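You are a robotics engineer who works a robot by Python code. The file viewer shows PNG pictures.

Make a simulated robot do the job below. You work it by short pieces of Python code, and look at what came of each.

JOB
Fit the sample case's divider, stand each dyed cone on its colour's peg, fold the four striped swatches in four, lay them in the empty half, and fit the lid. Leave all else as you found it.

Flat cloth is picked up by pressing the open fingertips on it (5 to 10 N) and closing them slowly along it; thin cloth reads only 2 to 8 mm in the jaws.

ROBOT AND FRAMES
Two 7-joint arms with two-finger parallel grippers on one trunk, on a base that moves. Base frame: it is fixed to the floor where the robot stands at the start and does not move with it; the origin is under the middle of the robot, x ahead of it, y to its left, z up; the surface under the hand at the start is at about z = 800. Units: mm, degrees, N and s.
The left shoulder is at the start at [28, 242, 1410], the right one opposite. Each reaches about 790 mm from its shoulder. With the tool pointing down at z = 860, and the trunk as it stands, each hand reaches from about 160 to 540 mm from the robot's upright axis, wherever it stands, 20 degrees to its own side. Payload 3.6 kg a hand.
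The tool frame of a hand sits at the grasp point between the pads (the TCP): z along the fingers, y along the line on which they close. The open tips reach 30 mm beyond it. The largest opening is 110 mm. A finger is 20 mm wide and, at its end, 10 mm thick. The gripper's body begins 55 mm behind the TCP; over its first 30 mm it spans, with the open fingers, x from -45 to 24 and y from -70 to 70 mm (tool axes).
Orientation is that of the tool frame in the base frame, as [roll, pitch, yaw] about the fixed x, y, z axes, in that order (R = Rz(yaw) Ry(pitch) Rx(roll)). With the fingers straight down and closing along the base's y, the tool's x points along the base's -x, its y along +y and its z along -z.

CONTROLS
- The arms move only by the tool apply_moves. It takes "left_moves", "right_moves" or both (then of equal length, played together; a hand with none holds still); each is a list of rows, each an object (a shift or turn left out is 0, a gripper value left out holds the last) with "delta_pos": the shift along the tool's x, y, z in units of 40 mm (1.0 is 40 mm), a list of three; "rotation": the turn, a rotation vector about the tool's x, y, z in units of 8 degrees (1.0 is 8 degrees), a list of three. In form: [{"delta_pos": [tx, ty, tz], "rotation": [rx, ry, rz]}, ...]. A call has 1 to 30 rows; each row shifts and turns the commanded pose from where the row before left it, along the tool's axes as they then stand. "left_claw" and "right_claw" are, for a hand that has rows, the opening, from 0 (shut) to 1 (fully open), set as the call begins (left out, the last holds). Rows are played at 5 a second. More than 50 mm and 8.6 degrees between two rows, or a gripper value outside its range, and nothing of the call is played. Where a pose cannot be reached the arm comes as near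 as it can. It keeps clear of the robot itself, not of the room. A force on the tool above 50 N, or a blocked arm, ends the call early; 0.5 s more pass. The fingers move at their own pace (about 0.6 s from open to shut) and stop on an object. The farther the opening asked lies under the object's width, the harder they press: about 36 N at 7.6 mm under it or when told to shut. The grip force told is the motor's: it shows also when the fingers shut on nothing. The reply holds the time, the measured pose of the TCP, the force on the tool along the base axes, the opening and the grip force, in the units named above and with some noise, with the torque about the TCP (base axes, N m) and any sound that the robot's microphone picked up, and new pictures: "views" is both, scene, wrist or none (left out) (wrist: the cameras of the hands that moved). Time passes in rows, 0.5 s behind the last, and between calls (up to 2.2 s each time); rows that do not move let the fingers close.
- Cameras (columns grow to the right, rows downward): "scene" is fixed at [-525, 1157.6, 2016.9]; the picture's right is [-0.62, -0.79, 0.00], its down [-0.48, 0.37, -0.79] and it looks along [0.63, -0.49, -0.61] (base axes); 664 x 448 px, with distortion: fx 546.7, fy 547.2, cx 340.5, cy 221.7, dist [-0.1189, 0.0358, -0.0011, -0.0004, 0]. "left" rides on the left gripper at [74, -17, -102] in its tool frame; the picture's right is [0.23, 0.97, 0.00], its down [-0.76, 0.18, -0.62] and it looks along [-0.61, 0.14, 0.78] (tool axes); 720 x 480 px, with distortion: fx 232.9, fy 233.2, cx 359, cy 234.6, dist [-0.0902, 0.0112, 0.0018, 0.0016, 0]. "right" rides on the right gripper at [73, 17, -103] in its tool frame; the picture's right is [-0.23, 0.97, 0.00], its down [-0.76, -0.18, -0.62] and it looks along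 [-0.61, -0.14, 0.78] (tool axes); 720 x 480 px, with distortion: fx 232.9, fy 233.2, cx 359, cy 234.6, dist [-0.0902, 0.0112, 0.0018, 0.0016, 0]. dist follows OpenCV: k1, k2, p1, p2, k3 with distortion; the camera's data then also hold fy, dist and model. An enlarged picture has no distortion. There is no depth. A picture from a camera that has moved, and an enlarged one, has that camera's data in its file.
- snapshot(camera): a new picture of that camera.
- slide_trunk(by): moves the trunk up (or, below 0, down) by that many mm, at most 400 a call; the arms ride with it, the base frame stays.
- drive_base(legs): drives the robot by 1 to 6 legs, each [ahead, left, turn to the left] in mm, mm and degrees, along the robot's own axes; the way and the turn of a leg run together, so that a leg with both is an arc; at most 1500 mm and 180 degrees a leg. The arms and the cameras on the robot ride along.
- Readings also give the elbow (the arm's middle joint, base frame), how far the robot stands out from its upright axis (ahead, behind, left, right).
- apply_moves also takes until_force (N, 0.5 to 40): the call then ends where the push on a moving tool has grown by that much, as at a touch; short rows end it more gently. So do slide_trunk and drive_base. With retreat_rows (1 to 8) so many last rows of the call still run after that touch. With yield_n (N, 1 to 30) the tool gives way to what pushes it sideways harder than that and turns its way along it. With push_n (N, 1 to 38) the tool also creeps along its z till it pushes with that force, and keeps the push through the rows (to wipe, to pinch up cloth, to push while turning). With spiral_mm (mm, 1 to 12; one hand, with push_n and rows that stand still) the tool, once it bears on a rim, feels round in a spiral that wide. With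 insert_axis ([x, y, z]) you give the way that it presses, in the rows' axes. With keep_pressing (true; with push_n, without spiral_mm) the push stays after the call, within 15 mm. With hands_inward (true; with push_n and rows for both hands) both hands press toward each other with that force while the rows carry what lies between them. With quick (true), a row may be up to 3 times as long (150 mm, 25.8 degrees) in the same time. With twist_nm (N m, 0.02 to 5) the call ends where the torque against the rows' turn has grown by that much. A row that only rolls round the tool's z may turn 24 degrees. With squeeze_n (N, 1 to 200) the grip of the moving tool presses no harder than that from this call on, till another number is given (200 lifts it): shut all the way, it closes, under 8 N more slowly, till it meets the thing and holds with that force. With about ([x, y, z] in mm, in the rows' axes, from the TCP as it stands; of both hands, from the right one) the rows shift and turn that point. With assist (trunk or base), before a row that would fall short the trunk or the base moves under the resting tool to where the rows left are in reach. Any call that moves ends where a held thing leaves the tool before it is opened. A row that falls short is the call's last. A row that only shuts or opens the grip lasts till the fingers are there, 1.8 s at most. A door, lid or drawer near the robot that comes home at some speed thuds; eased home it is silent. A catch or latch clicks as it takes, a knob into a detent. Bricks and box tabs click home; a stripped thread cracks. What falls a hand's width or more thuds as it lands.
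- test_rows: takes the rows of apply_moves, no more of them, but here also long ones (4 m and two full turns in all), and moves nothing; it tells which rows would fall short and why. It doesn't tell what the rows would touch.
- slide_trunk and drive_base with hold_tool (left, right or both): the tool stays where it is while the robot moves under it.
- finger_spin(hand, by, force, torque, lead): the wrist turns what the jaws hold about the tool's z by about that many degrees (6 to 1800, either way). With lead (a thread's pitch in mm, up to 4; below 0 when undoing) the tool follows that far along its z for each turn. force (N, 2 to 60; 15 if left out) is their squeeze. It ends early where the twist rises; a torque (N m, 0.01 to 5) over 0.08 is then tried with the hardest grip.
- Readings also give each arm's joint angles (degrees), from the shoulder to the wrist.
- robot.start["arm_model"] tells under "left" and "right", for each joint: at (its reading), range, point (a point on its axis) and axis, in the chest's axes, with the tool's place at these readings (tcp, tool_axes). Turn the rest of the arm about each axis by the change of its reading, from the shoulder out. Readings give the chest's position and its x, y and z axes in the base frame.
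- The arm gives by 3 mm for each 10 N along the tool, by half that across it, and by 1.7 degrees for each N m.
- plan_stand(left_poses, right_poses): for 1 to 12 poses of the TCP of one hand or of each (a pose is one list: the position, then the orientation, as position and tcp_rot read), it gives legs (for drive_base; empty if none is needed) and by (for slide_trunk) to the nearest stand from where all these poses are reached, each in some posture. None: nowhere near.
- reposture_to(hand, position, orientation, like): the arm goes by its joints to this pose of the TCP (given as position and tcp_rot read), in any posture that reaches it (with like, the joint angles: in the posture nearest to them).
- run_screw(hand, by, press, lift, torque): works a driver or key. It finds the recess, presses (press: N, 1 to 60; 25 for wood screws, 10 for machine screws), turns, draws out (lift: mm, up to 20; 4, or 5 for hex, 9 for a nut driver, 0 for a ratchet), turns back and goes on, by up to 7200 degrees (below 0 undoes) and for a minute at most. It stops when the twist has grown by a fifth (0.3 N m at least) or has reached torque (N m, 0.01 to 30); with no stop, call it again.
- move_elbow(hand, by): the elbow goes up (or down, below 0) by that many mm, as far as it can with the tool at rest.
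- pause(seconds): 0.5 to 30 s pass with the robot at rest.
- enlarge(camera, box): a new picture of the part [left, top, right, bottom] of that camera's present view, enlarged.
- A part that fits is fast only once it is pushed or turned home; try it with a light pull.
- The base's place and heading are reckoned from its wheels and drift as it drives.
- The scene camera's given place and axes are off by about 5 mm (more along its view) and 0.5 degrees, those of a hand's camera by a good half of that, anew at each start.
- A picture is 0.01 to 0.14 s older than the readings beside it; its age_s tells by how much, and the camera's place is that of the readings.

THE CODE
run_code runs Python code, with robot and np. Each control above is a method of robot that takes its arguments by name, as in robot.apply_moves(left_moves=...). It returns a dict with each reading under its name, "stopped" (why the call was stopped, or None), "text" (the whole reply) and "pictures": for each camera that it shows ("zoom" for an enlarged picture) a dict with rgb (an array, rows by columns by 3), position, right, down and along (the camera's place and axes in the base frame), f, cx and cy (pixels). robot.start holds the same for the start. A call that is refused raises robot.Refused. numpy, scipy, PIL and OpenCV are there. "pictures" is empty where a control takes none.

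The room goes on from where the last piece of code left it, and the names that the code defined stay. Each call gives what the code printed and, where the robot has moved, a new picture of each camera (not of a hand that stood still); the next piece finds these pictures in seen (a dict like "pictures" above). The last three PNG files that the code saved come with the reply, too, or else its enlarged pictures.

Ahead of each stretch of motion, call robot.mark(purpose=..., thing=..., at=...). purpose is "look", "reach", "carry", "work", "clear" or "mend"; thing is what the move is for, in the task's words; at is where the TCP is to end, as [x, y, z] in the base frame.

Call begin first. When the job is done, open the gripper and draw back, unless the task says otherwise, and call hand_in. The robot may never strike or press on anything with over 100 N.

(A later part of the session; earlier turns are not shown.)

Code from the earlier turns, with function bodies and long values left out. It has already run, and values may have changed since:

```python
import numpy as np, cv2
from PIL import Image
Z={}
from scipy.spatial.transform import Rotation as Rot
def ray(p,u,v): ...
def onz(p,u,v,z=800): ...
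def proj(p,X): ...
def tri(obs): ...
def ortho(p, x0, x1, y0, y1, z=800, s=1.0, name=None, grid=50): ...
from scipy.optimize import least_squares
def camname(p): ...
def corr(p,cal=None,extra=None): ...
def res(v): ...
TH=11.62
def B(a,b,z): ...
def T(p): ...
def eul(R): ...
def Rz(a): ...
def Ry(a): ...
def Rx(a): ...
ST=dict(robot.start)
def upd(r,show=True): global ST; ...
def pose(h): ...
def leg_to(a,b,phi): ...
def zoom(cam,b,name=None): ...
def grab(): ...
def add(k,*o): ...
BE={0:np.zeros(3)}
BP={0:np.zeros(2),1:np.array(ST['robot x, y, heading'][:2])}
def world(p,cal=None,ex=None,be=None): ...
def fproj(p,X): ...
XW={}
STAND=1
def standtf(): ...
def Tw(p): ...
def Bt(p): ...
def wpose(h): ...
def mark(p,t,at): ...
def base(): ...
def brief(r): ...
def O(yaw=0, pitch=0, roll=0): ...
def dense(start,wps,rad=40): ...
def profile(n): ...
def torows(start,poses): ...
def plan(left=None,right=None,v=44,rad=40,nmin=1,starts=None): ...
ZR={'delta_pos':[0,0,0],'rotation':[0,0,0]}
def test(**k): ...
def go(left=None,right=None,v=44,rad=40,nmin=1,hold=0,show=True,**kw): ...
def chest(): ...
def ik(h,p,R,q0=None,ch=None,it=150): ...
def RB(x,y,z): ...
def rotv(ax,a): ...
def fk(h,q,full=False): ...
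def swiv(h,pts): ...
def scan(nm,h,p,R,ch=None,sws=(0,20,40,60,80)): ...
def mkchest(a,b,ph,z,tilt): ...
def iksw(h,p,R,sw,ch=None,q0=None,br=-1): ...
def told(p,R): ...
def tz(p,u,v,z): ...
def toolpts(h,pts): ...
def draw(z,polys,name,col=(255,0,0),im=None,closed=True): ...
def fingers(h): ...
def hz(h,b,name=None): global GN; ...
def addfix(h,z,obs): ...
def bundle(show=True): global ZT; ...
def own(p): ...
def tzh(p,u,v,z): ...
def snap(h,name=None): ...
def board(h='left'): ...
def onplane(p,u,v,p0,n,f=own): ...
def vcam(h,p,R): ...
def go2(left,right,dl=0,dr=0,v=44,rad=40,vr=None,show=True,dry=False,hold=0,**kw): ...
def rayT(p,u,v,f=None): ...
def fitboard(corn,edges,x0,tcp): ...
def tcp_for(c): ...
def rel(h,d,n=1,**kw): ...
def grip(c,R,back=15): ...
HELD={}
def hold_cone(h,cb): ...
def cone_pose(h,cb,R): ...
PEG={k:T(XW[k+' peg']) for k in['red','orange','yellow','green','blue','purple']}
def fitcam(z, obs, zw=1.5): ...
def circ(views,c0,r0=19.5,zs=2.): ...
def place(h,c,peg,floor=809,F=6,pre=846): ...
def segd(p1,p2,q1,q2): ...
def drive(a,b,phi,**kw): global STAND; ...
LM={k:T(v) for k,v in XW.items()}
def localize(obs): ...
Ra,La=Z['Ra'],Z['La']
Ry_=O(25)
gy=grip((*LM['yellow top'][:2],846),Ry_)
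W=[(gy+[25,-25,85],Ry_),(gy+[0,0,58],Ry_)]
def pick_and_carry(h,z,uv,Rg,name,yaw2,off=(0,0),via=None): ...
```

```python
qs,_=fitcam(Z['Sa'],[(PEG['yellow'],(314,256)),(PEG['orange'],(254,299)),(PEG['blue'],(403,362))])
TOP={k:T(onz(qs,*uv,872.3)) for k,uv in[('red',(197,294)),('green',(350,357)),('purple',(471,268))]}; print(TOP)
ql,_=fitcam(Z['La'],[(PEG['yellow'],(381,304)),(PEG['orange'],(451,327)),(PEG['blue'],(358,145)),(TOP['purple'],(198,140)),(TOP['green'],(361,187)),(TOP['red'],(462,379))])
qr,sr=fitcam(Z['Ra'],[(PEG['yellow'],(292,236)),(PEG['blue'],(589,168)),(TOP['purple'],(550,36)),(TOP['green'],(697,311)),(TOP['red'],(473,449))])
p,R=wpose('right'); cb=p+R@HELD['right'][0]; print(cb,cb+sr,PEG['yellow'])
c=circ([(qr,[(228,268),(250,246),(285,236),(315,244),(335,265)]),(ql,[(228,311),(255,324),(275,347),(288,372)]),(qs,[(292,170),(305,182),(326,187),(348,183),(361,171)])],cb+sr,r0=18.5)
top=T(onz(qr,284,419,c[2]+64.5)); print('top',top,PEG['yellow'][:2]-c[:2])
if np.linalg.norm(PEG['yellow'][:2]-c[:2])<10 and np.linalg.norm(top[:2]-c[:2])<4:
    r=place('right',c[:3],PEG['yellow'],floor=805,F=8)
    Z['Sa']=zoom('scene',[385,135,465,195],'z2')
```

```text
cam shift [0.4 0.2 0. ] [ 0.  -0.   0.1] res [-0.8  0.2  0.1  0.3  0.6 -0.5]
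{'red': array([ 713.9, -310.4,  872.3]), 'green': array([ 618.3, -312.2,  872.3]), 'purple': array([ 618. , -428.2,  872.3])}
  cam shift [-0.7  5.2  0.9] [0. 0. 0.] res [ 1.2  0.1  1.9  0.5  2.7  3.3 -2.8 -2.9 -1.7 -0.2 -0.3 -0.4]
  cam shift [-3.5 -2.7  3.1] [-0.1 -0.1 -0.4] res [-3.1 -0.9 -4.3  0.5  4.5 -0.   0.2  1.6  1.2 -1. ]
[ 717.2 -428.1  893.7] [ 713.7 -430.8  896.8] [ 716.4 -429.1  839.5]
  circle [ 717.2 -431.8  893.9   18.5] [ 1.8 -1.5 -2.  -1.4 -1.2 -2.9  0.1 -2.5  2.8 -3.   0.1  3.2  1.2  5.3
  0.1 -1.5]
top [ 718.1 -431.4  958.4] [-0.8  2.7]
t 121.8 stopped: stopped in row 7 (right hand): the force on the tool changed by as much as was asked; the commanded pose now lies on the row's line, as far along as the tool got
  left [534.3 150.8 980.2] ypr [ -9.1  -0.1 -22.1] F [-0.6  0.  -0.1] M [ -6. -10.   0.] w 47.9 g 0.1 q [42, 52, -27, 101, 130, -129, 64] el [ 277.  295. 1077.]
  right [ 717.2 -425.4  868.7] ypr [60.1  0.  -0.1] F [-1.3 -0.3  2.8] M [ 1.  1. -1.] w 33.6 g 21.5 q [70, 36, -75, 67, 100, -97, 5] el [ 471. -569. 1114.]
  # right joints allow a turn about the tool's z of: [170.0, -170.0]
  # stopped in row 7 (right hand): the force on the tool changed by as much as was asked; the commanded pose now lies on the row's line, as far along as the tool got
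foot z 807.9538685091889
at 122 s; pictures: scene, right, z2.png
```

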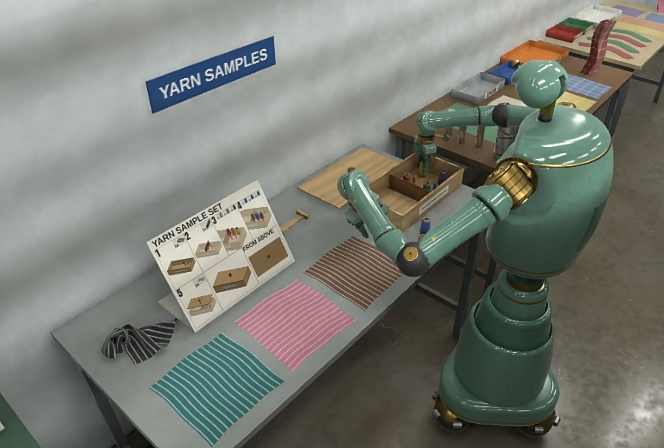

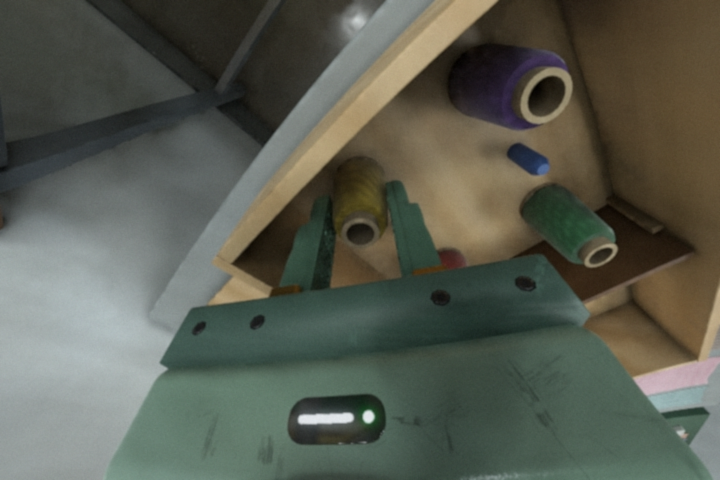

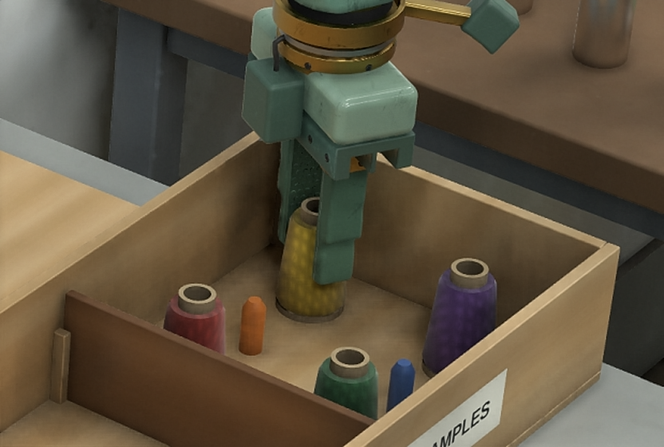

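```python
mark('clear','yellow cone',wpose('right')[0]+[0,0,85])
r=upd(robot.apply_moves(right_moves=[ZR]*2,right_claw=0.42),False)
p0,R0=wpose('right')
Ro=O(55); gor=grip((*LM['orange top'][:2],846),Ro)
W=[(p0+[0,0,88],R0),((490,-100,950),Ro),(gor+[0,0,58],Ro)]
if 'fall short' not in test(right=W):
    mark('reach','orange cone',gor)
    r=go(right=W,rad=45)
    Z['Rg']=hz('right',[270,90,450,260],'z0')
```

```text
15 rows: every row is in reach
t 126.5 stopped: None
  left [534.5 150.9 980.1] ypr [ -9.1  -0.1 -22.1] F [-0.6 -0.1 -0.4] M [ -6. -10.   0.] w 47.9 g 0.1 q [42, 52, -27, 101, 130, -129, 64] el [ 277.  295. 1077.]
  right [448.  -39.9 920.5] ypr [55.  -0.4  0.1] F [ 0.3 -0.2 -0.3] M [2. 4. 0.] w 46.5 g 0.1 q [79, -9, -95, 88, 106, -105, 82] el [ 490. -327. 1134.]
  # right joints allow a turn about the tool's z of: [110.0, -260.0]
at 126 s; pictures: scene, right, z0.png
```

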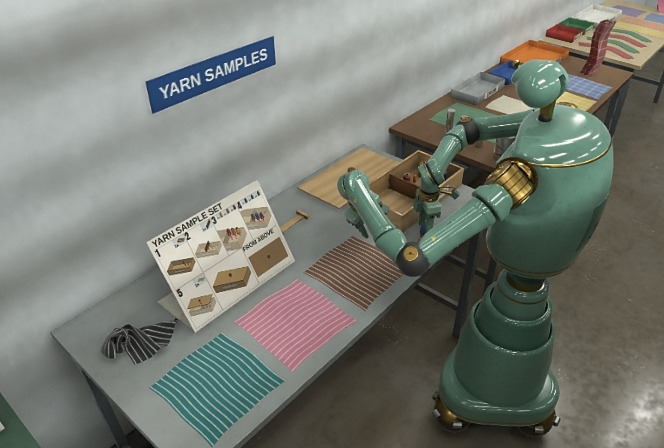

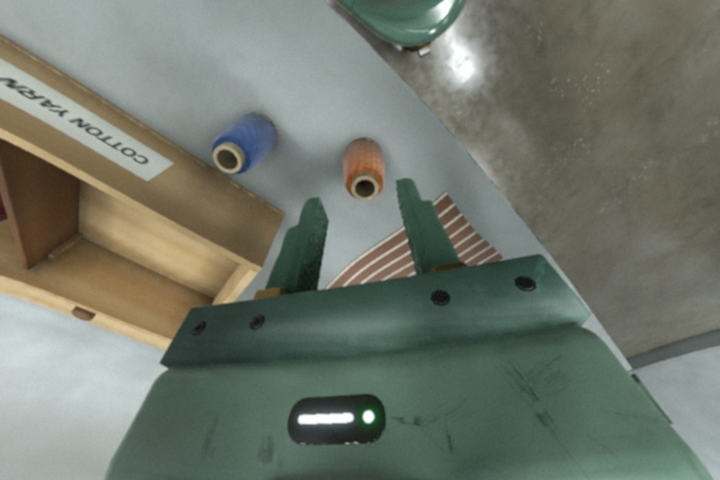

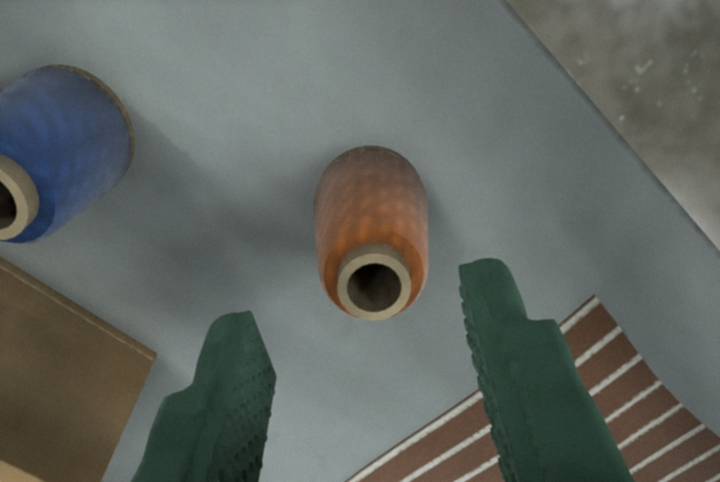

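```python
if pick_and_carry('right',Z['Rg'],(374,288),Ro,'orange',20,off=(-1,2)):
    Z['Ra']=hz('right',[280,70,500,260],'z0'); Z['La']=hz('left',[80,130,200,240],'z1'); Z['Sa']=zoom('scene',[385,135,465,195],'z2')
```

```text
[451.5 -35.5 864.5]
w 33.8 [-0.6, -0.8, 0.9]
14 rows: every row is in reach
t 132.5 stopped: None
  left [534.8 150.9 979.8] ypr [ -9.1  -0.1 -22.1] F [-0.6  0.3 -0.2] M [-10.  -8.   1.] w 47.9 g 0.0 q [42, 52, -27, 101, 130, -129, 64] el [ 277.  296. 1077.]
  right [ 715.2 -368.3  955.3] ypr [75.2  0.4 -0.2] F [ 0.1  0.1 -0.6] M [-1.  2.  1.] w 33.8 g 17.6 q [77, 32, -72, 74, 109, -113, 7] el [ 491. -551. 1144.]
  # right joints allow a turn about the tool's z of: [170.0, -180.0]
at 132 s; pictures: scene, right, z0.png, z1.png, z2.png
```

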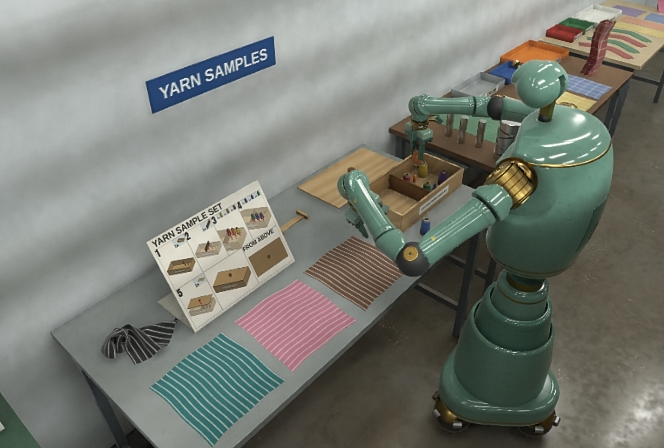

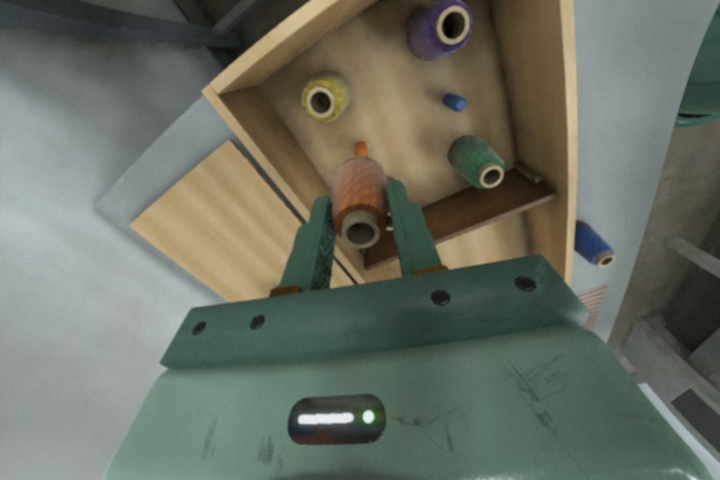

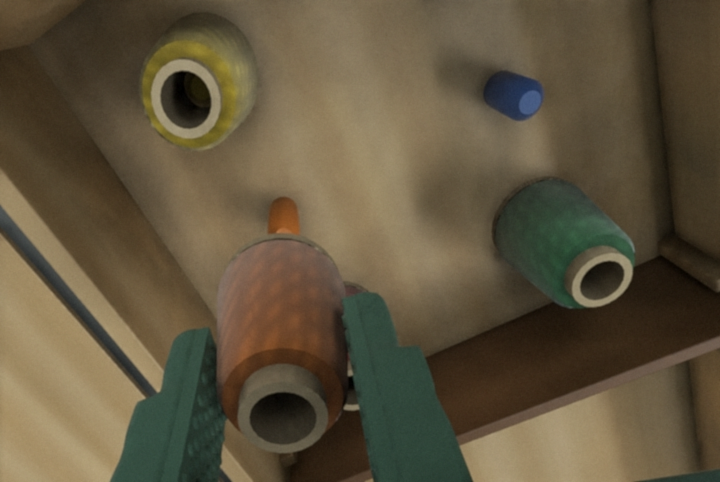

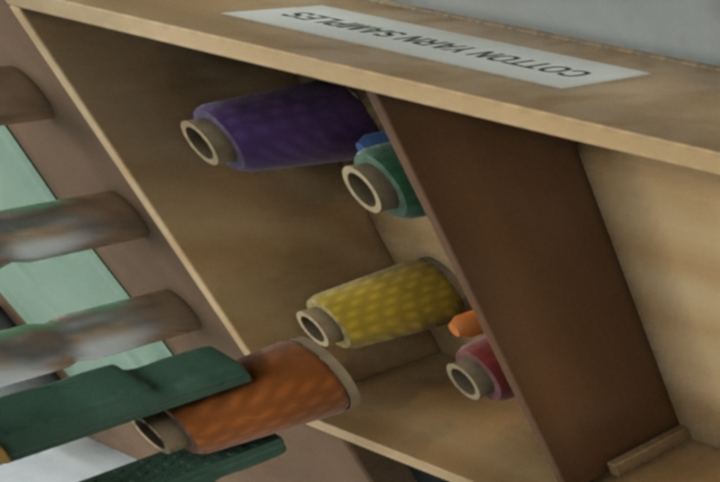

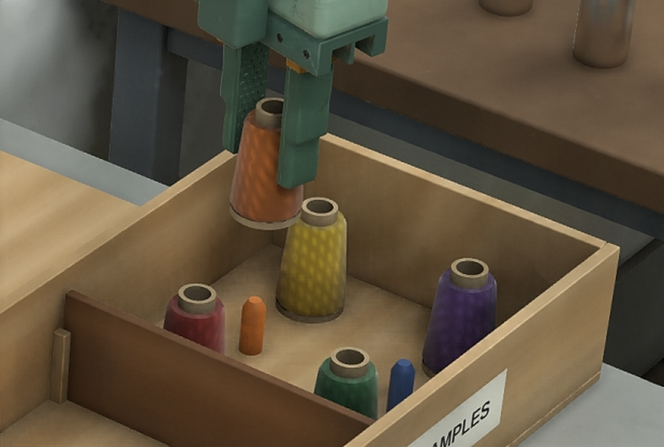

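```python
qs,_=fitcam(Z['Sa'],[(PEG['orange'],(252,298)),(PEG['blue'],(402,361))])
ql,_=fitcam(Z['La'],[(PEG['orange'],(451,327)),(PEG['blue'],(358,146))])
qr,sr=fitcam(Z['Ra'],[(PEG['orange'],(286,236)),(PEG['blue'],(530,103))],zw=1)
p,R=wpose('right'); cb=p+R@HELD['right'][0]; print(cb,cb+sr,PEG['orange'])
c=circ([(qr,[(228,266),(250,244),(282,234),(315,244),(335,265)]),(ql,[(300,337),(326,349),(346,372),(360,398)]),(qs,[(229,212),(242,225),(264,230),(286,226),(299,215)])],cb+sr,r0=18.5)
top=T(onz(qr,284,419,c[2]+64.5)); print('top',top,PEG['orange'][:2]-c[:2])
if np.linalg.norm(PEG['orange'][:2]-c[:2])<6 and np.linalg.norm(top[:2]-c[:2])<4:
    r=place('right',c[:3],PEG['orange'],floor=805,F=8)
    Z['Sa']=zoom('scene',[385,135,465,195],'z2')
```

```text
cam shift [ 0.6  0.2 -0. ] [ 0.  -0.   0.1] res [ 0.2  0.4 -0.2 -0.4]
  cam shift [ 1.2  1.5 -0.5] [0.1 0.  0.1] res [ 0.2 -0.1  0.   0.1]
  cam shift [-2.  -2.9  0.4] [-0.  0. -0.] res [-0.8 -0.   0.7  0. ]
[ 715.3 -368.9  893.9] [ 713.3 -371.8  894.3] [ 715.6 -370.6  839.6]
  circle [ 715.8 -372.2  894.1   18.7] [ 0.9 -0.5  0.3 -0.7 -0.7 -4.8 -0.3 -3.1  3.1 -3.   0.7  2.9  1.3  4.1
  0.3 -0.1]
top [ 715.4 -372.   958.6] [-0.2  1.5]
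t 136.0 stopped: stopped in row 7 (right hand): the force on the tool changed by as much as was asked; the commanded pose now lies on the row's line, as far along as the tool got
  left [534.6 151.  979.8] ypr [ -9.1  -0.1 -22.1] F [-0.3  0.1 -0.2] M [-6. -6. -1.] w 47.9 g 0.1 q [42, 52, -27, 101, 130, -129, 64] el [ 277.  296. 1077.]
  right [ 715.8 -366.1  868.2] ypr [75.1  0.3 -0.2] F [ 0.3 -0.4  2.1] M [0. 7. 1.] w 33.8 g 18.1 q [69, 28, -72, 66, 97, -101, -3] el [ 482. -531. 1102.]
  # right joints allow a turn about the tool's z of: [170.0, -170.0]
  # stopped in row 7 (right hand): the force on the tool changed by as much as was asked; the commanded pose now lies on the row's line, as far along as the tool got
foot z 807.0286591094028
at 136 s; pictures: scene, right, z2.png
```

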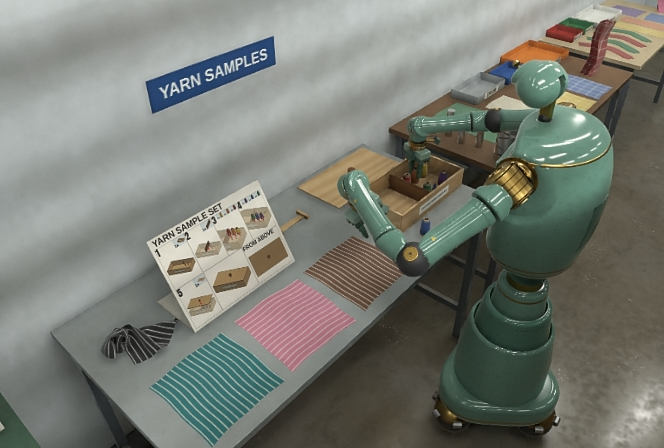

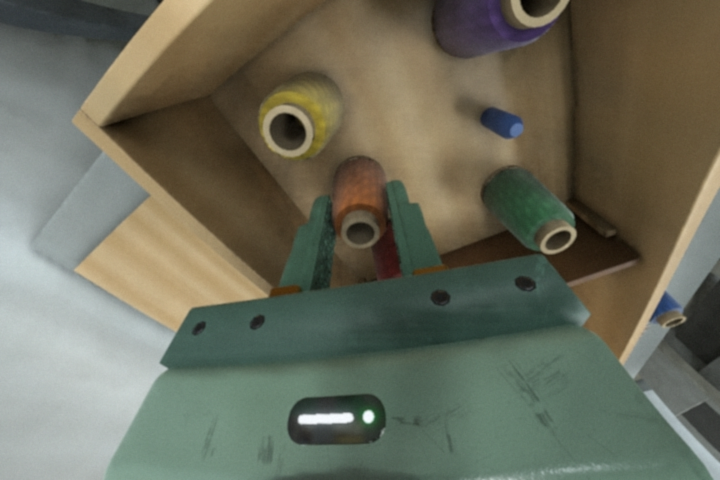

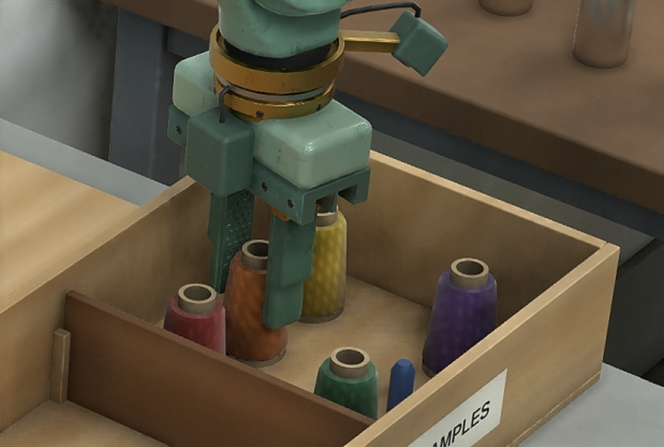

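```python
mark('clear','orange cone',wpose('right')[0]+[0,0,85])
r=upd(robot.apply_moves(right_moves=[ZR]*2,right_claw=0.42),False)
p0,R0=wpose('right')
Rb_=O(60); gb=grip((495,-124,846),Rb_)
W=[(p0+[0,0,85],R0),((520,-160,950),Rb_),(gb+[0,0,60],Rb_)]
if 'fall short' not in test(right=W):
    mark('reach','blue cone',gb)
    r=go(right=W,rad=45)
    Z['Rg']=hz('right',[270,90,450,260],'z0')
```

```text
12 rows: every row is in reach
t 139.6 stopped: None
  left [534.8 151.  979.8] ypr [ -9.1  -0.1 -22.1] F [-0.3  0.1 -0.4] M [-8. -5.  0.] w 47.9 g 0.1 q [42, 52, -27, 101, 130, -129, 64] el [ 277.  296. 1077.]
  right [ 495.6 -124.5  921.2] ypr [59.8  0.1 -0. ] F [-0.  -0.2  0.2] M [ 3. -1.  0.] w 46.0 g 0.0 q [77, 7, -91, 98, 106, -109, 73] el [ 507. -413. 1123.]
  # right joints allow a turn about the tool's z of: [100.0, -260.0]
at 140 s; pictures: scene, right, z0.png
```

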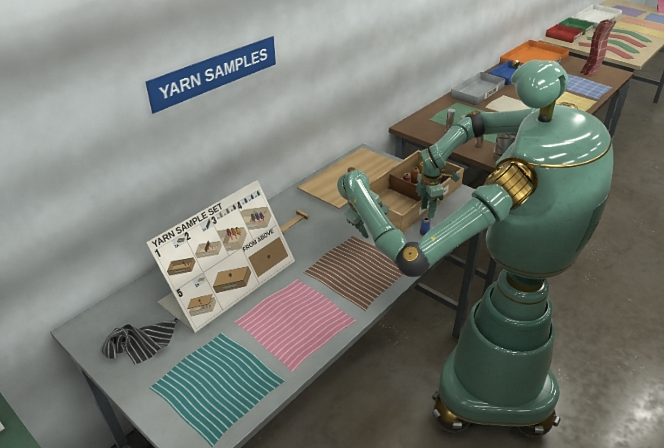

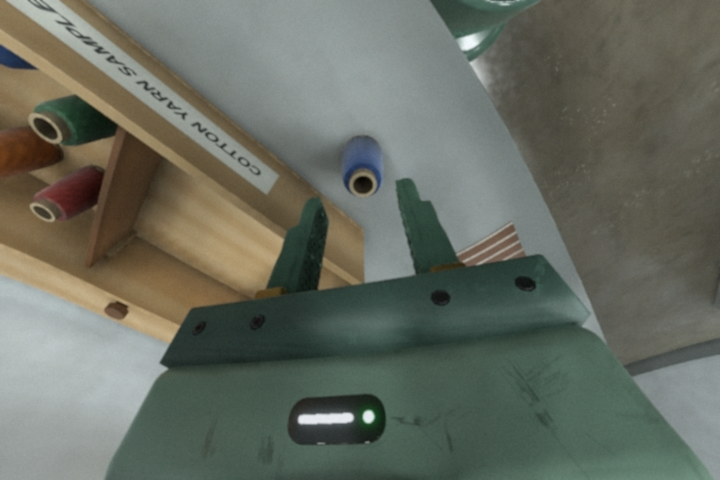

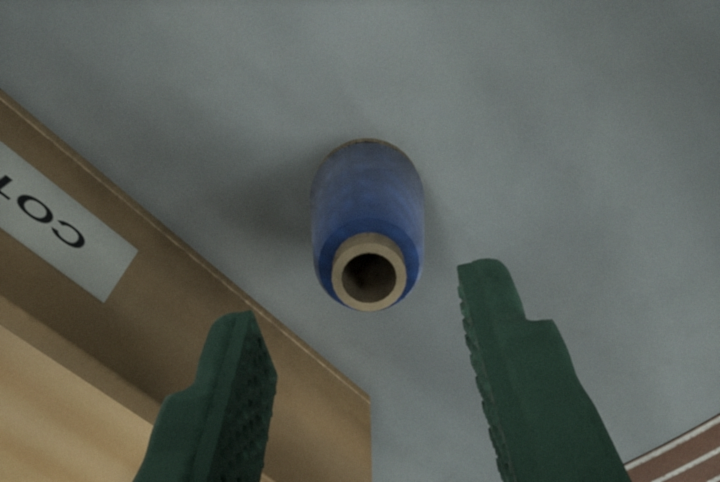

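```python
if pick_and_carry('right',Z['Rg'],(369,277),Rb_,'blue',15,off=(0,3)):
    Z['Ra']=hz('right',[240,70,460,260],'z0'); Z['La']=hz('left',[50,110,170,220],'z1'); Z['Sa']=zoom('scene',[385,135,465,195],'z2')
```

```text
[ 497.5 -123.3  864.5]
w 34.0 [0.2, 0.5, 1.6]
11 rows: every row is in reach
t 144.9 stopped: None
  left [534.7 150.9 979.7] ypr [ -9.1  -0.1 -22.1] F [-0.5 -0.1 -0.2] M [-4. -7.  0.] w 47.9 g 0.0 q [42, 52, -27, 101, 130, -129, 64] el [ 277.  295. 1077.]
  right [ 619.8 -368.8  954.8] ypr [74.9 -0.2  0.2] F [ 0.1  0.1 -0.3] M [-1.  2.  0.] w 34.0 g 17.5 q [74, 44, -75, 102, 111, -113, 24] el [ 458. -610. 1141.]
  # right joints allow a turn about the tool's z of: [150.0, -210.0]
at 145 s; pictures: scene, right, z0.png, z1.png, z2.png
```

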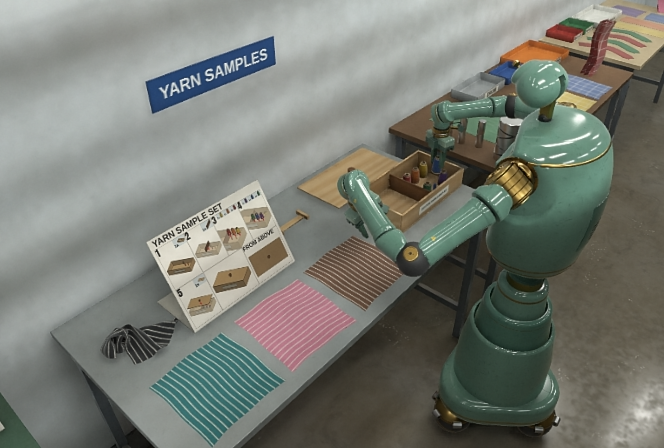

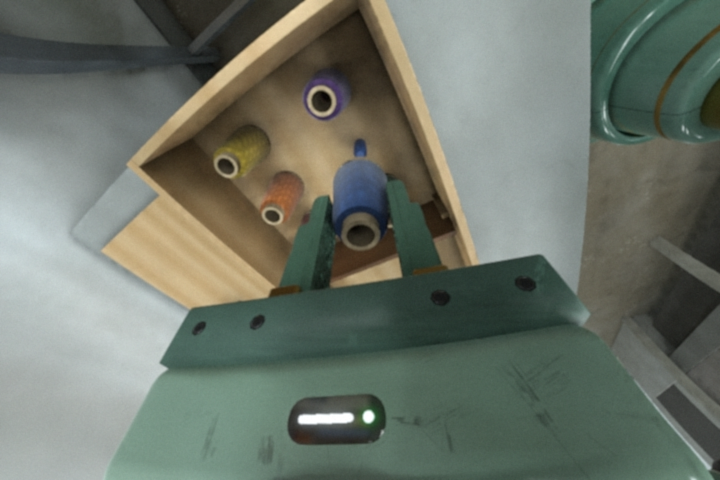

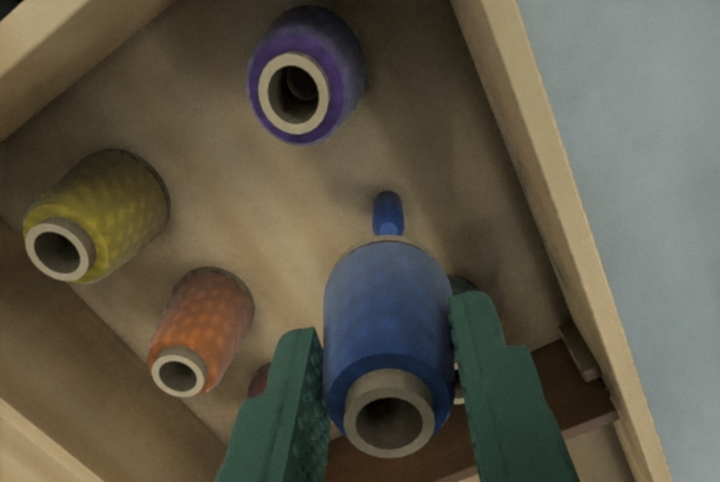

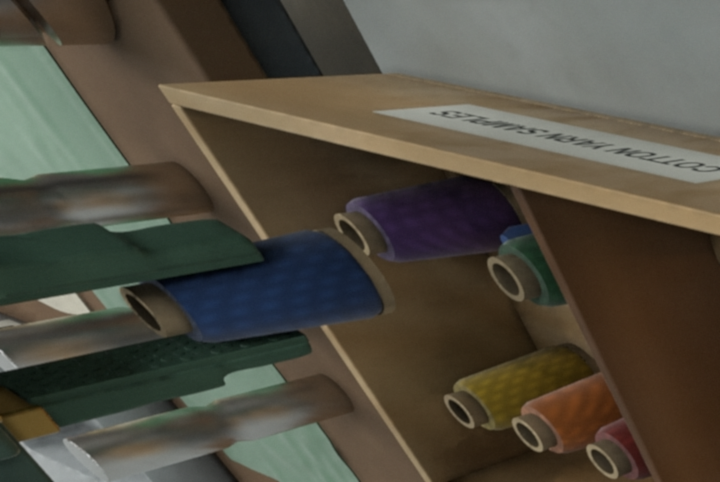

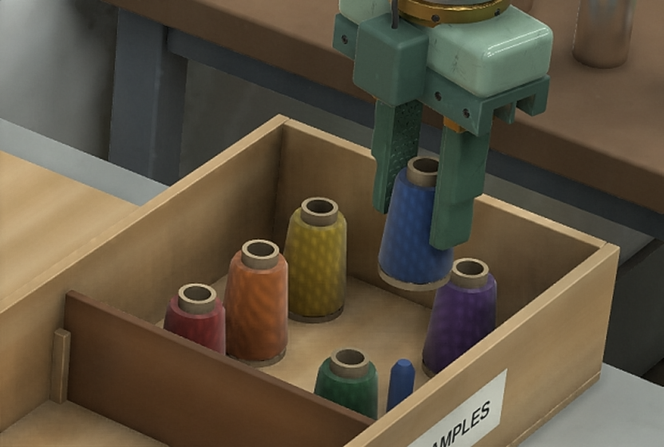

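```python
qr,sr=fitcam(Z['Ra'],[(PEG['blue'],(389,231))],zw=0.5)
p,R=wpose('right'); cb=p+R@HELD['right'][0]; print(cb,cb+sr,PEG['blue'])
ql,_=fitcam(Z['La'],[(PEG['blue'],(502,238))],zw=0.5)
c=circ([(qr,[(334,268),(356,246),(388,236),(420,246),(441,268)]),(ql,[(332,229),(360,247),(381,273),(394,300)]),(qs,[(377,270),(390,285),(413,291),(436,287),(450,276)])],cb+sr,r0=18.5)
top=T(onz(qr,388,425,c[2]+64.5)); print('top',top,PEG['blue'][:2]-c[:2])
if np.linalg.norm(PEG['blue'][:2]-c[:2])<6 and np.linalg.norm(top[:2]-c[:2])<4:
    r=place('right',c[:3],PEG['blue'],floor=805,F=8)
    Z['Sa']=zoom('scene',[385,135,465,195],'z2')
```

```text
cam shift [-1.6 -2.9 -0. ] [-0.  0.  0.] res [ 0.  -0.2]
[ 619.7 -368.9  894. ] [ 618.1 -371.8  894. ] [ 619.9 -371.8  839.5]
  cam shift [ 1.2  1.7 -0.1] [0.1 0.  0.1] res [ 0.2 -0. ]
  circle [ 620.9 -371.8  894.9   18.6] [-0.1 -0.7  0.7 -0.5 -0.4 -6.1 -1.7 -0.8  2.4 -2.4  0.6  3.   0.8  5.3
  0.2  0.5]
top [ 620.9 -372.3  959.4] [-1.  0.]
t 148.4 stopped: stopped in row 7 (right hand): the force on the tool changed by as much as was asked; the commanded pose now lies on the row's line, as far along as the tool got
  left [534.4 150.9 979.9] ypr [ -9.1  -0.1 -22.1] F [-0.4  0.2 -0.4] M [-9. -5.  0.] w 47.9 g 0.0 q [42, 52, -27, 101, 130, -129, 64] el [ 277.  295. 1077.]
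  right [ 619.1 -368.4  867. ] ypr [74.8 -0.3  0.1] F [ 0.1 -0.5  2.1] M [ 3. -4. -1.] w 34.0 g 17.3 q [63, 42, -75, 96, 97, -102, 15] el [ 444. -598. 1095.]
  # right joints allow a turn about the tool's z of: [160.0, -180.0]
  # stopped in row 7 (right hand): the force on the tool changed by as much as was asked; the commanded pose now lies on the row's line, as far along as the tool got
foot z 807.1018399353169
at 148 s; pictures: scene, right, z2.png
```

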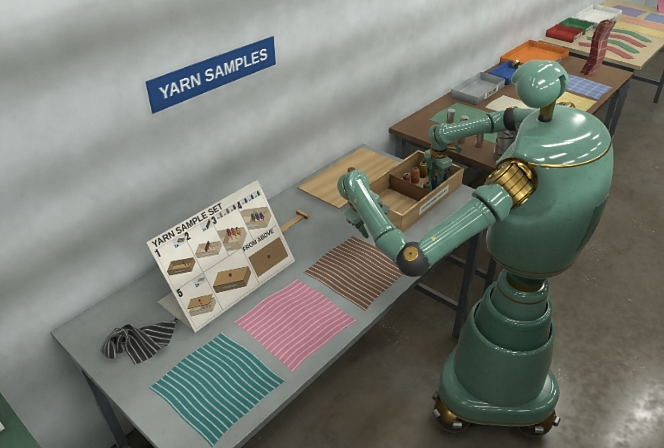

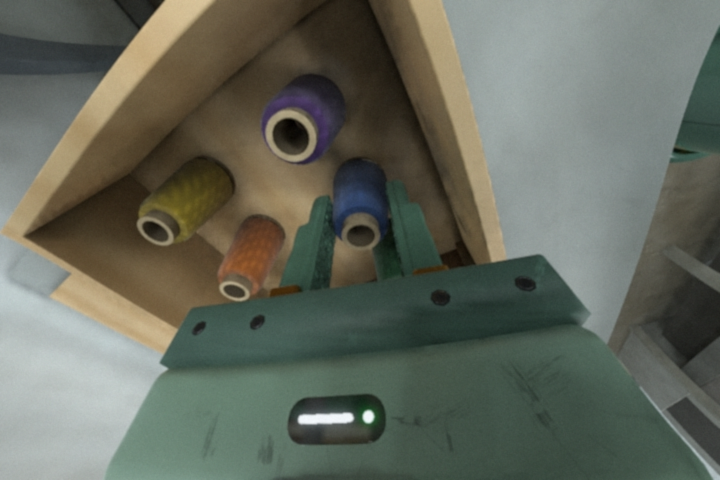

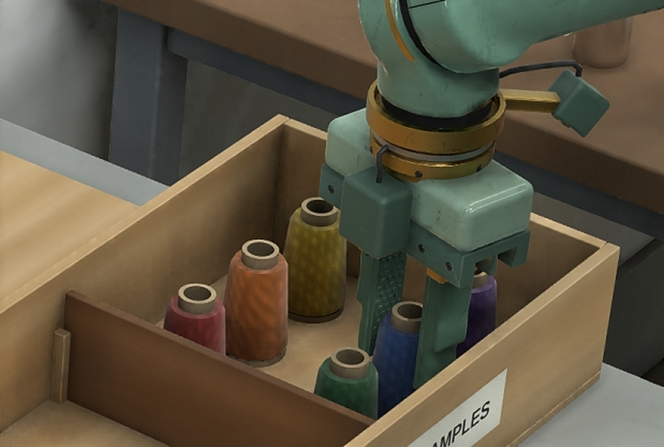

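```python
mark('clear','blue cone',wpose('right')[0]+[0,0,85])
r=upd(robot.apply_moves(right_moves=[ZR]*2,right_claw=0.42),False)
hp=base()[1]; p0,R0=wpose('right')
WR=[(p0+[0,0,85],R0),(RB(500,-118,950),O(hp+90))]
WL=[(RB(500,118,950),O(hp-90))]
if go2(WL,WR,dry=True):
    r=go2(WL,WR,show=False)
    Z['Sa']=zoom('scene',[385,135,465,195],'z2')
    mark('reach','brown swatch',(660,300,832))
    r=drive(105,183,0)
```

```text
12 every row is in reach
t 154.7 stopped: None
  left [604.2 304.  950.1] ypr [-89.5   0.    0.2] F [-0.4 -2.2 -2.2] M [28. -7.  5.] w 47.9 g 0.0 q [60, 21, -54, 91, 108, -139, 17] el [ 417.  513. 1065.]
  right [606.2  68.1 949.4] ypr [90.4 -0.1  0.1] F [-0.1  0.2 -0.1] M [-3. -0.  0.] w 46.0 g 0.1 q [75, 26, -76, 90, 110, -115, 9] el [ 442. -169. 1129.]
base (array([105.2, 180.4]), np.float64(0.6))
at 155 s; pictures: scene, right, left, z2.png
```

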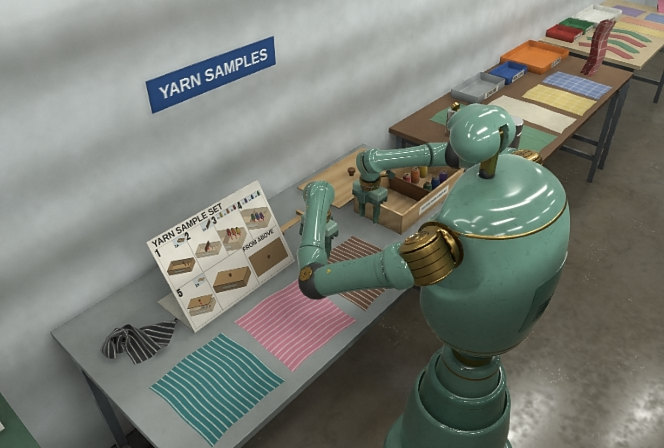

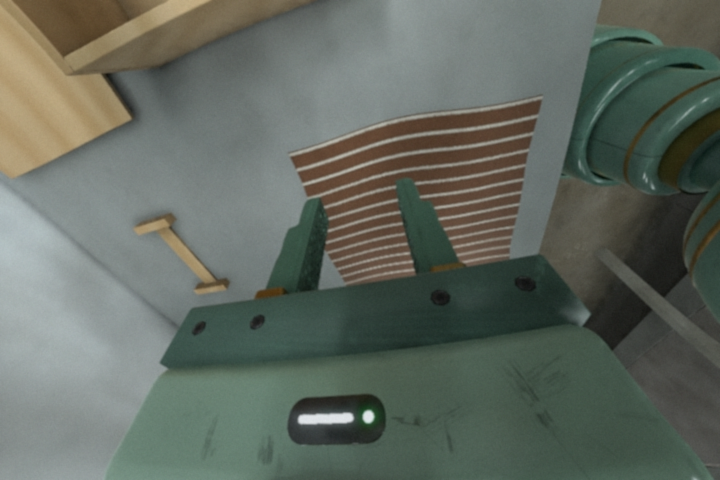

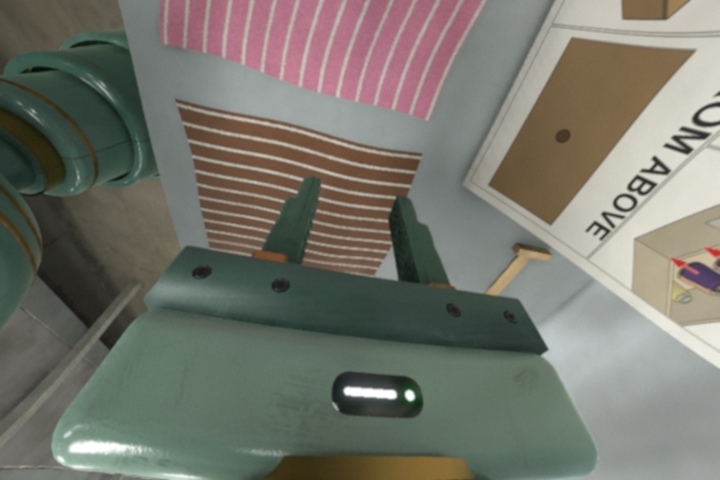

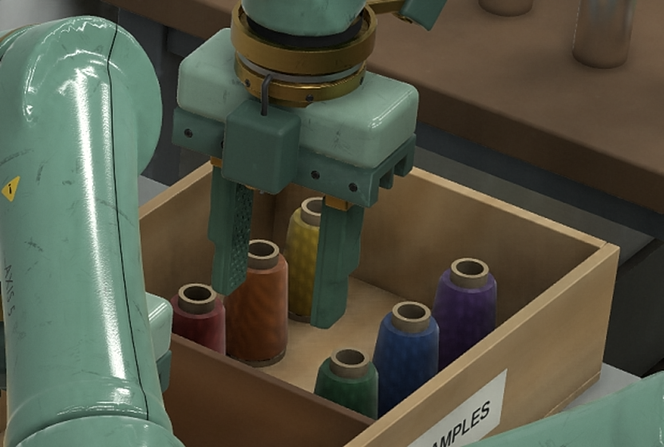

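```python
Lf=snap('left'); Rf=snap('right')
localize([(Rf,'brown FR',543,96),(Rf,'brown BR',289,154),(Lf,'brown FL',175,99),(Lf,'pink BR',428,121),(Lf,'pink FR',159,44),(Rf,'lid FL',132,119)])
def tortho(p,a0,a1,b0,b1,z=801.5,s=2.0,grid=50,name=None,f=own):
    w=f(p); q=dict(w); q['position']=T(w['position'])
    for k in('right','down','along'): q[k]=T(w[k])
    return ortho(q,a0,a1,b0,b1,z=z,s=s,name=name,grid=grid)
def top2(pics,a0,a1,b0,b1,name='o1',z=801.5,s=1.7):
    im=np.concatenate([tortho(p,a0,a1,b0,b1,z,s,f=own if p['cam']!='scene' else world) for p in pics],1); Image.fromarray(im).save(name+'.png')
top2([Lf,Rf],380,750,0,370)
print([tzh(Lf,*q,801.5) for q in[(175,99),(421,154)]],[tzh(Rf,*q,801.5) for q in[(543,96),(289,154)]])
```

```text
base err change [-1.45  9.34 -1.41] res [ 0.9 -6.8 -1.9 -3.4 -1.3 -0.5  1.3 -5.4  0.8 -1.5 -0.5  0.3] (array([105.64, 189.8 ]), np.float64(-0.81))
[array([418.7, 311.5, 801.5]), array([678.7, 306.3, 801.5])] [array([420.2,  57.6, 801.5]), array([683. ,  55.7, 801.5])]
at 155 s; pictures: o1.png
```

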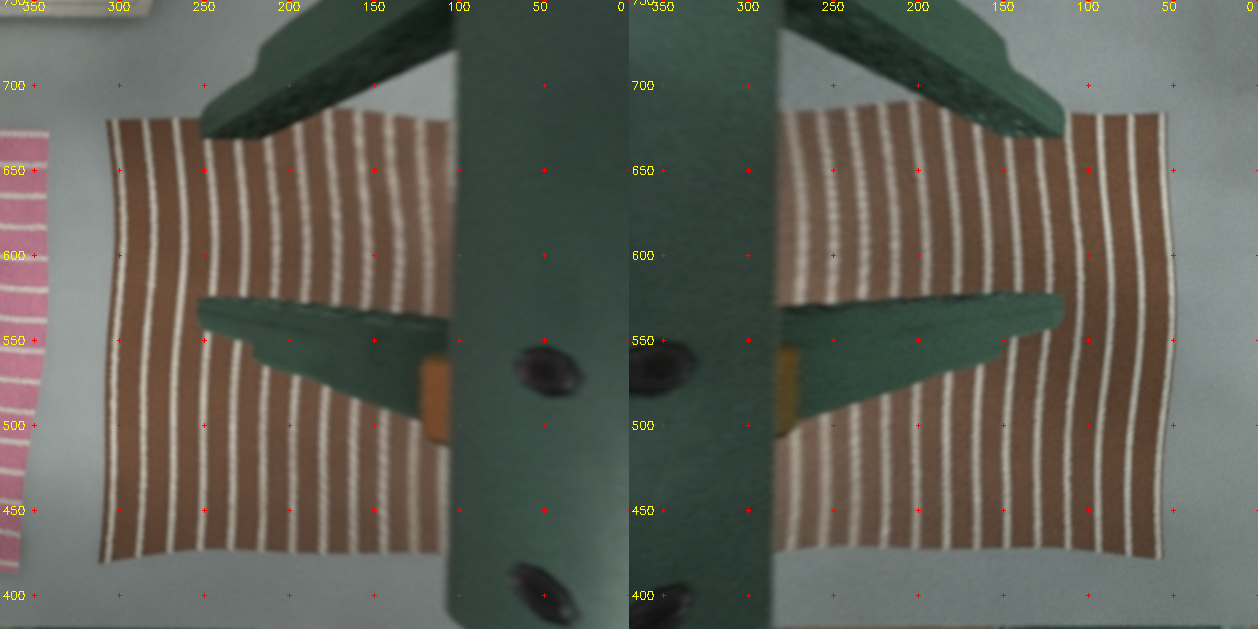

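```python
RLc=O(-90); RRc=O(90)
gl=np.array([679-25,306-17,836.]); gr=np.array([683-25,55+17,836.])
mark('reach','brown swatch',gl)
r=go(left=[(gl+[0,0,30],RLc),(gl,RLc)],right=[(gr+[0,0,30],RRc),(gr,RRc)],v=32,rad=20,left_claw=0.33,right_claw=0.33)
r=upd(robot.apply_moves(left_moves=[ZR]*4,right_moves=[ZR]*4,push_n=7))
mark('work','brown swatch',gl)
r=upd(robot.apply_moves(left_moves=[ZR]*8,right_moves=[ZR]*8,push_n=7,left_claw=0.0,right_claw=0.0,squeeze_n=7))
Z['La']=hz('left',[240,100,480,260],'z0'); Z['Ra']=hz('right',[240,100,480,260],'z1')
```

```text
t 156.5 stopped: None
  left [654.2 289.6 835.7] ypr [-89.9   0.   -0.2] F [-0.3 -2.  -2.2] M [28. -5.  5.] w 37.8 g 0.1 q [55, 9, -50, 62, 78, -114, -14] el [ 416.  453. 1035.]
  right [657.8  72.3 836. ] ypr [90.   0.   0.1] F [-0.1  0.  -0.6] M [ 1. -1.  1.] w 35.9 g 0.1 q [66, 13, -74, 60, 91, -99, -17] el [ 432. -101. 1079.]
  # left joints allow a turn about the tool's z of: [160.0, -210.0]
  # right joints allow a turn about the tool's z of: [190.0, -150.0]
t 158.0 stopped: None
  left [654.4 289.4 832.7] ypr [-90.   -0.2   0.1] F [-1.8 -1.   8.6] M [29.  2.  3.] w 36.5 g 0.0 q [55, 9, -50, 62, 77, -112, -15] el [ 416.  453. 1034.]
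  right [657.5  72.6 833.6] ypr [90.  -0.1 -0.2] F [0.6 0.4 6.5] M [-1.  0. -1.] w 35.9 g 0.1 q [66, 13, -74, 59, 90, -98, -18] el [ 432. -100. 1078.]
  # left joints allow a turn about the tool's z of: [150.0, -210.0]
  # right joints allow a turn about the tool's z of: [190.0, -150.0]
t 162.1 stopped: None
  left [654.  288.8 832.8] ypr [-90.2  -0.1   0.1] F [-0.  -2.   7.4] M [25. -2.  5.] w 2.1 g 12.9 q [55, 9, -51, 62, 77, -112, -15] el [ 416.  452. 1034.]
  right [657.8  73.4 834.2] ypr [90.  -0.2 -0.3] F [-1.   1.5  6. ] M [3. 1. 0.] w 1.9 g 8.9 q [66, 13, -73, 59, 90, -98, -17] el [ 432. -100. 1078.]
  # left joints allow a turn about the tool's z of: [150.0, -210.0]
  # right joints allow a turn about the tool's z of: [190.0, -150.0]
at 162 s; pictures: scene, right, left, z0.png, z1.png
```

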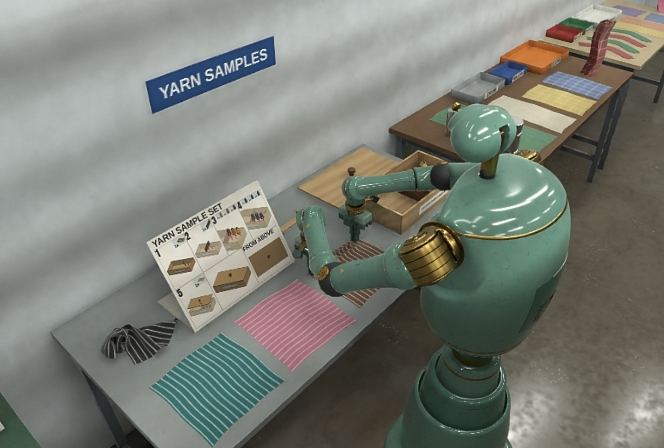

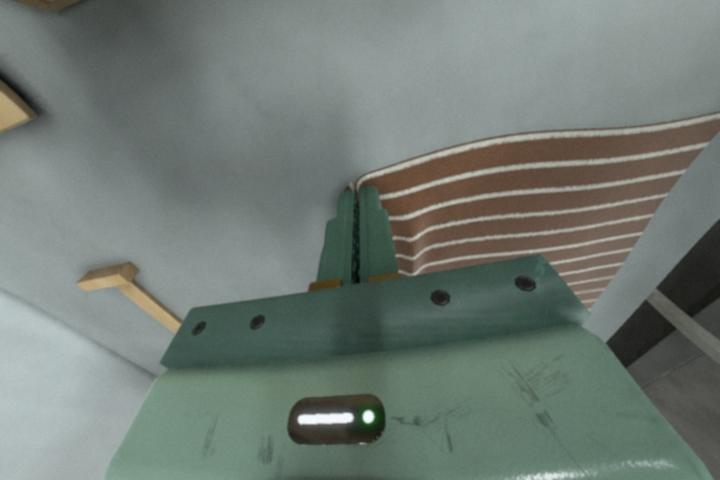

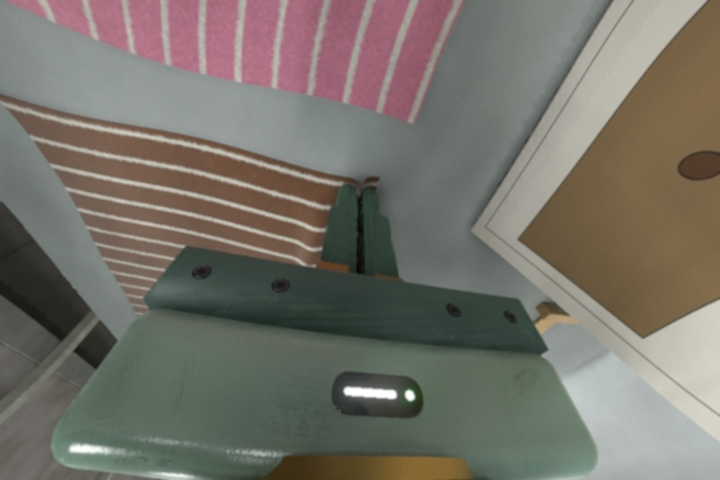

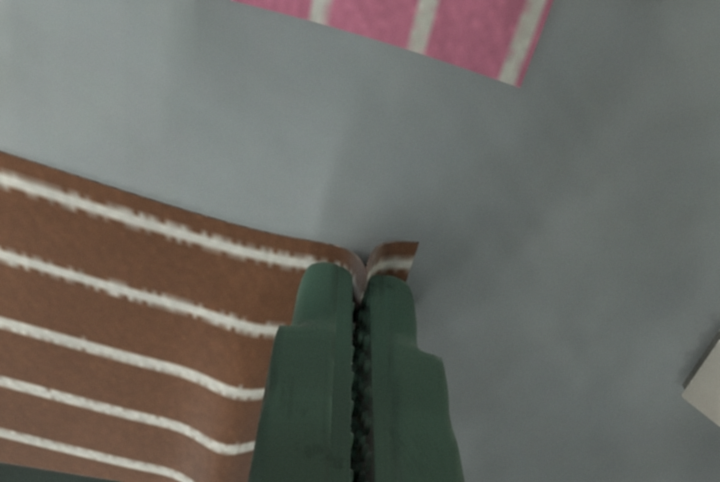

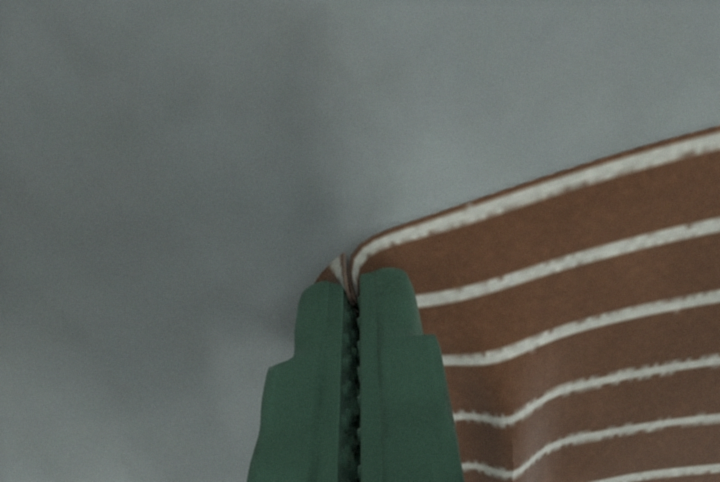

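```python
Lf=snap('left'); Rf=snap('right')
print(tzh(Lf,1,96,801.5))
def tip(h): p,R=wpose(h); return p+30*R[:,2]
def attip(t,R): return (np.array(t,float)-30*R[:,2],R)
def arc(h,end,H,lean,axis,n=8,z0=None,R0=None,u1=1.0):
    t0=tip(h); R0=wpose(h)[1] if R0 is None else R0; W=[]; end=np.array(end,float)
    for k in range(1,n+1):
        u=k/n; s=(1-np.cos(np.pi*u))/2; t=t0+(end-t0)*s; t[2]+=H*np.sin(np.pi*u)
        W.append(attip(t,Rot.from_rotvec(np.radians(lean*s)*np.array(axis,float)).as_matrix()@R0))
    return W
tl,tr=tip('left'),tip('right')
WL=arc('left',(482,tl[1]+3,828),62,30,(0,-1,0)); WR=arc('right',(484,tr[1]+1,828),62,30,(0,-1,0))
if 'fall short' not in test(left=WL,right=WR,v=22,rad=15):
    mark('work','brown swatch',WL[-1][0])
    r=go(left=WL,right=WR,v=22,rad=15,squeeze_n=25,left_claw=0.0,right_claw=0.0)
    Z['Sa']=zoom('scene',[290,210,420,310],'z2')
```

```text
[442.3 312.  801.5]
14 rows: every row is in reach
t 165.5 stopped: None
  left [466.6 291.4 849.8] ypr [-89.9  -0.2  29.9] F [-0.  -1.5 -2.5] M [ 17. -15.  13.] w 2.1 g 21.8 q [30, 31, -69, 126, 44, -117, 22] el [295. 568. 975.]
  right [469.2  72.9 850.9] ypr [ 89.9   0.1 -29.9] F [-0.1  0.1 -0.3] M [ 5. -0.  1.] w 1.5 g 20.4 q [51, 36, -90, 126, 50, -109, 34] el [ 349. -214. 1037.]
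  # left joints allow a turn about the tool's z of: [250.0, -150.0]
  # right joints allow a turn about the tool's z of: [210.0, -240.0]
at 166 s; pictures: scene, right, left, z2.png
```

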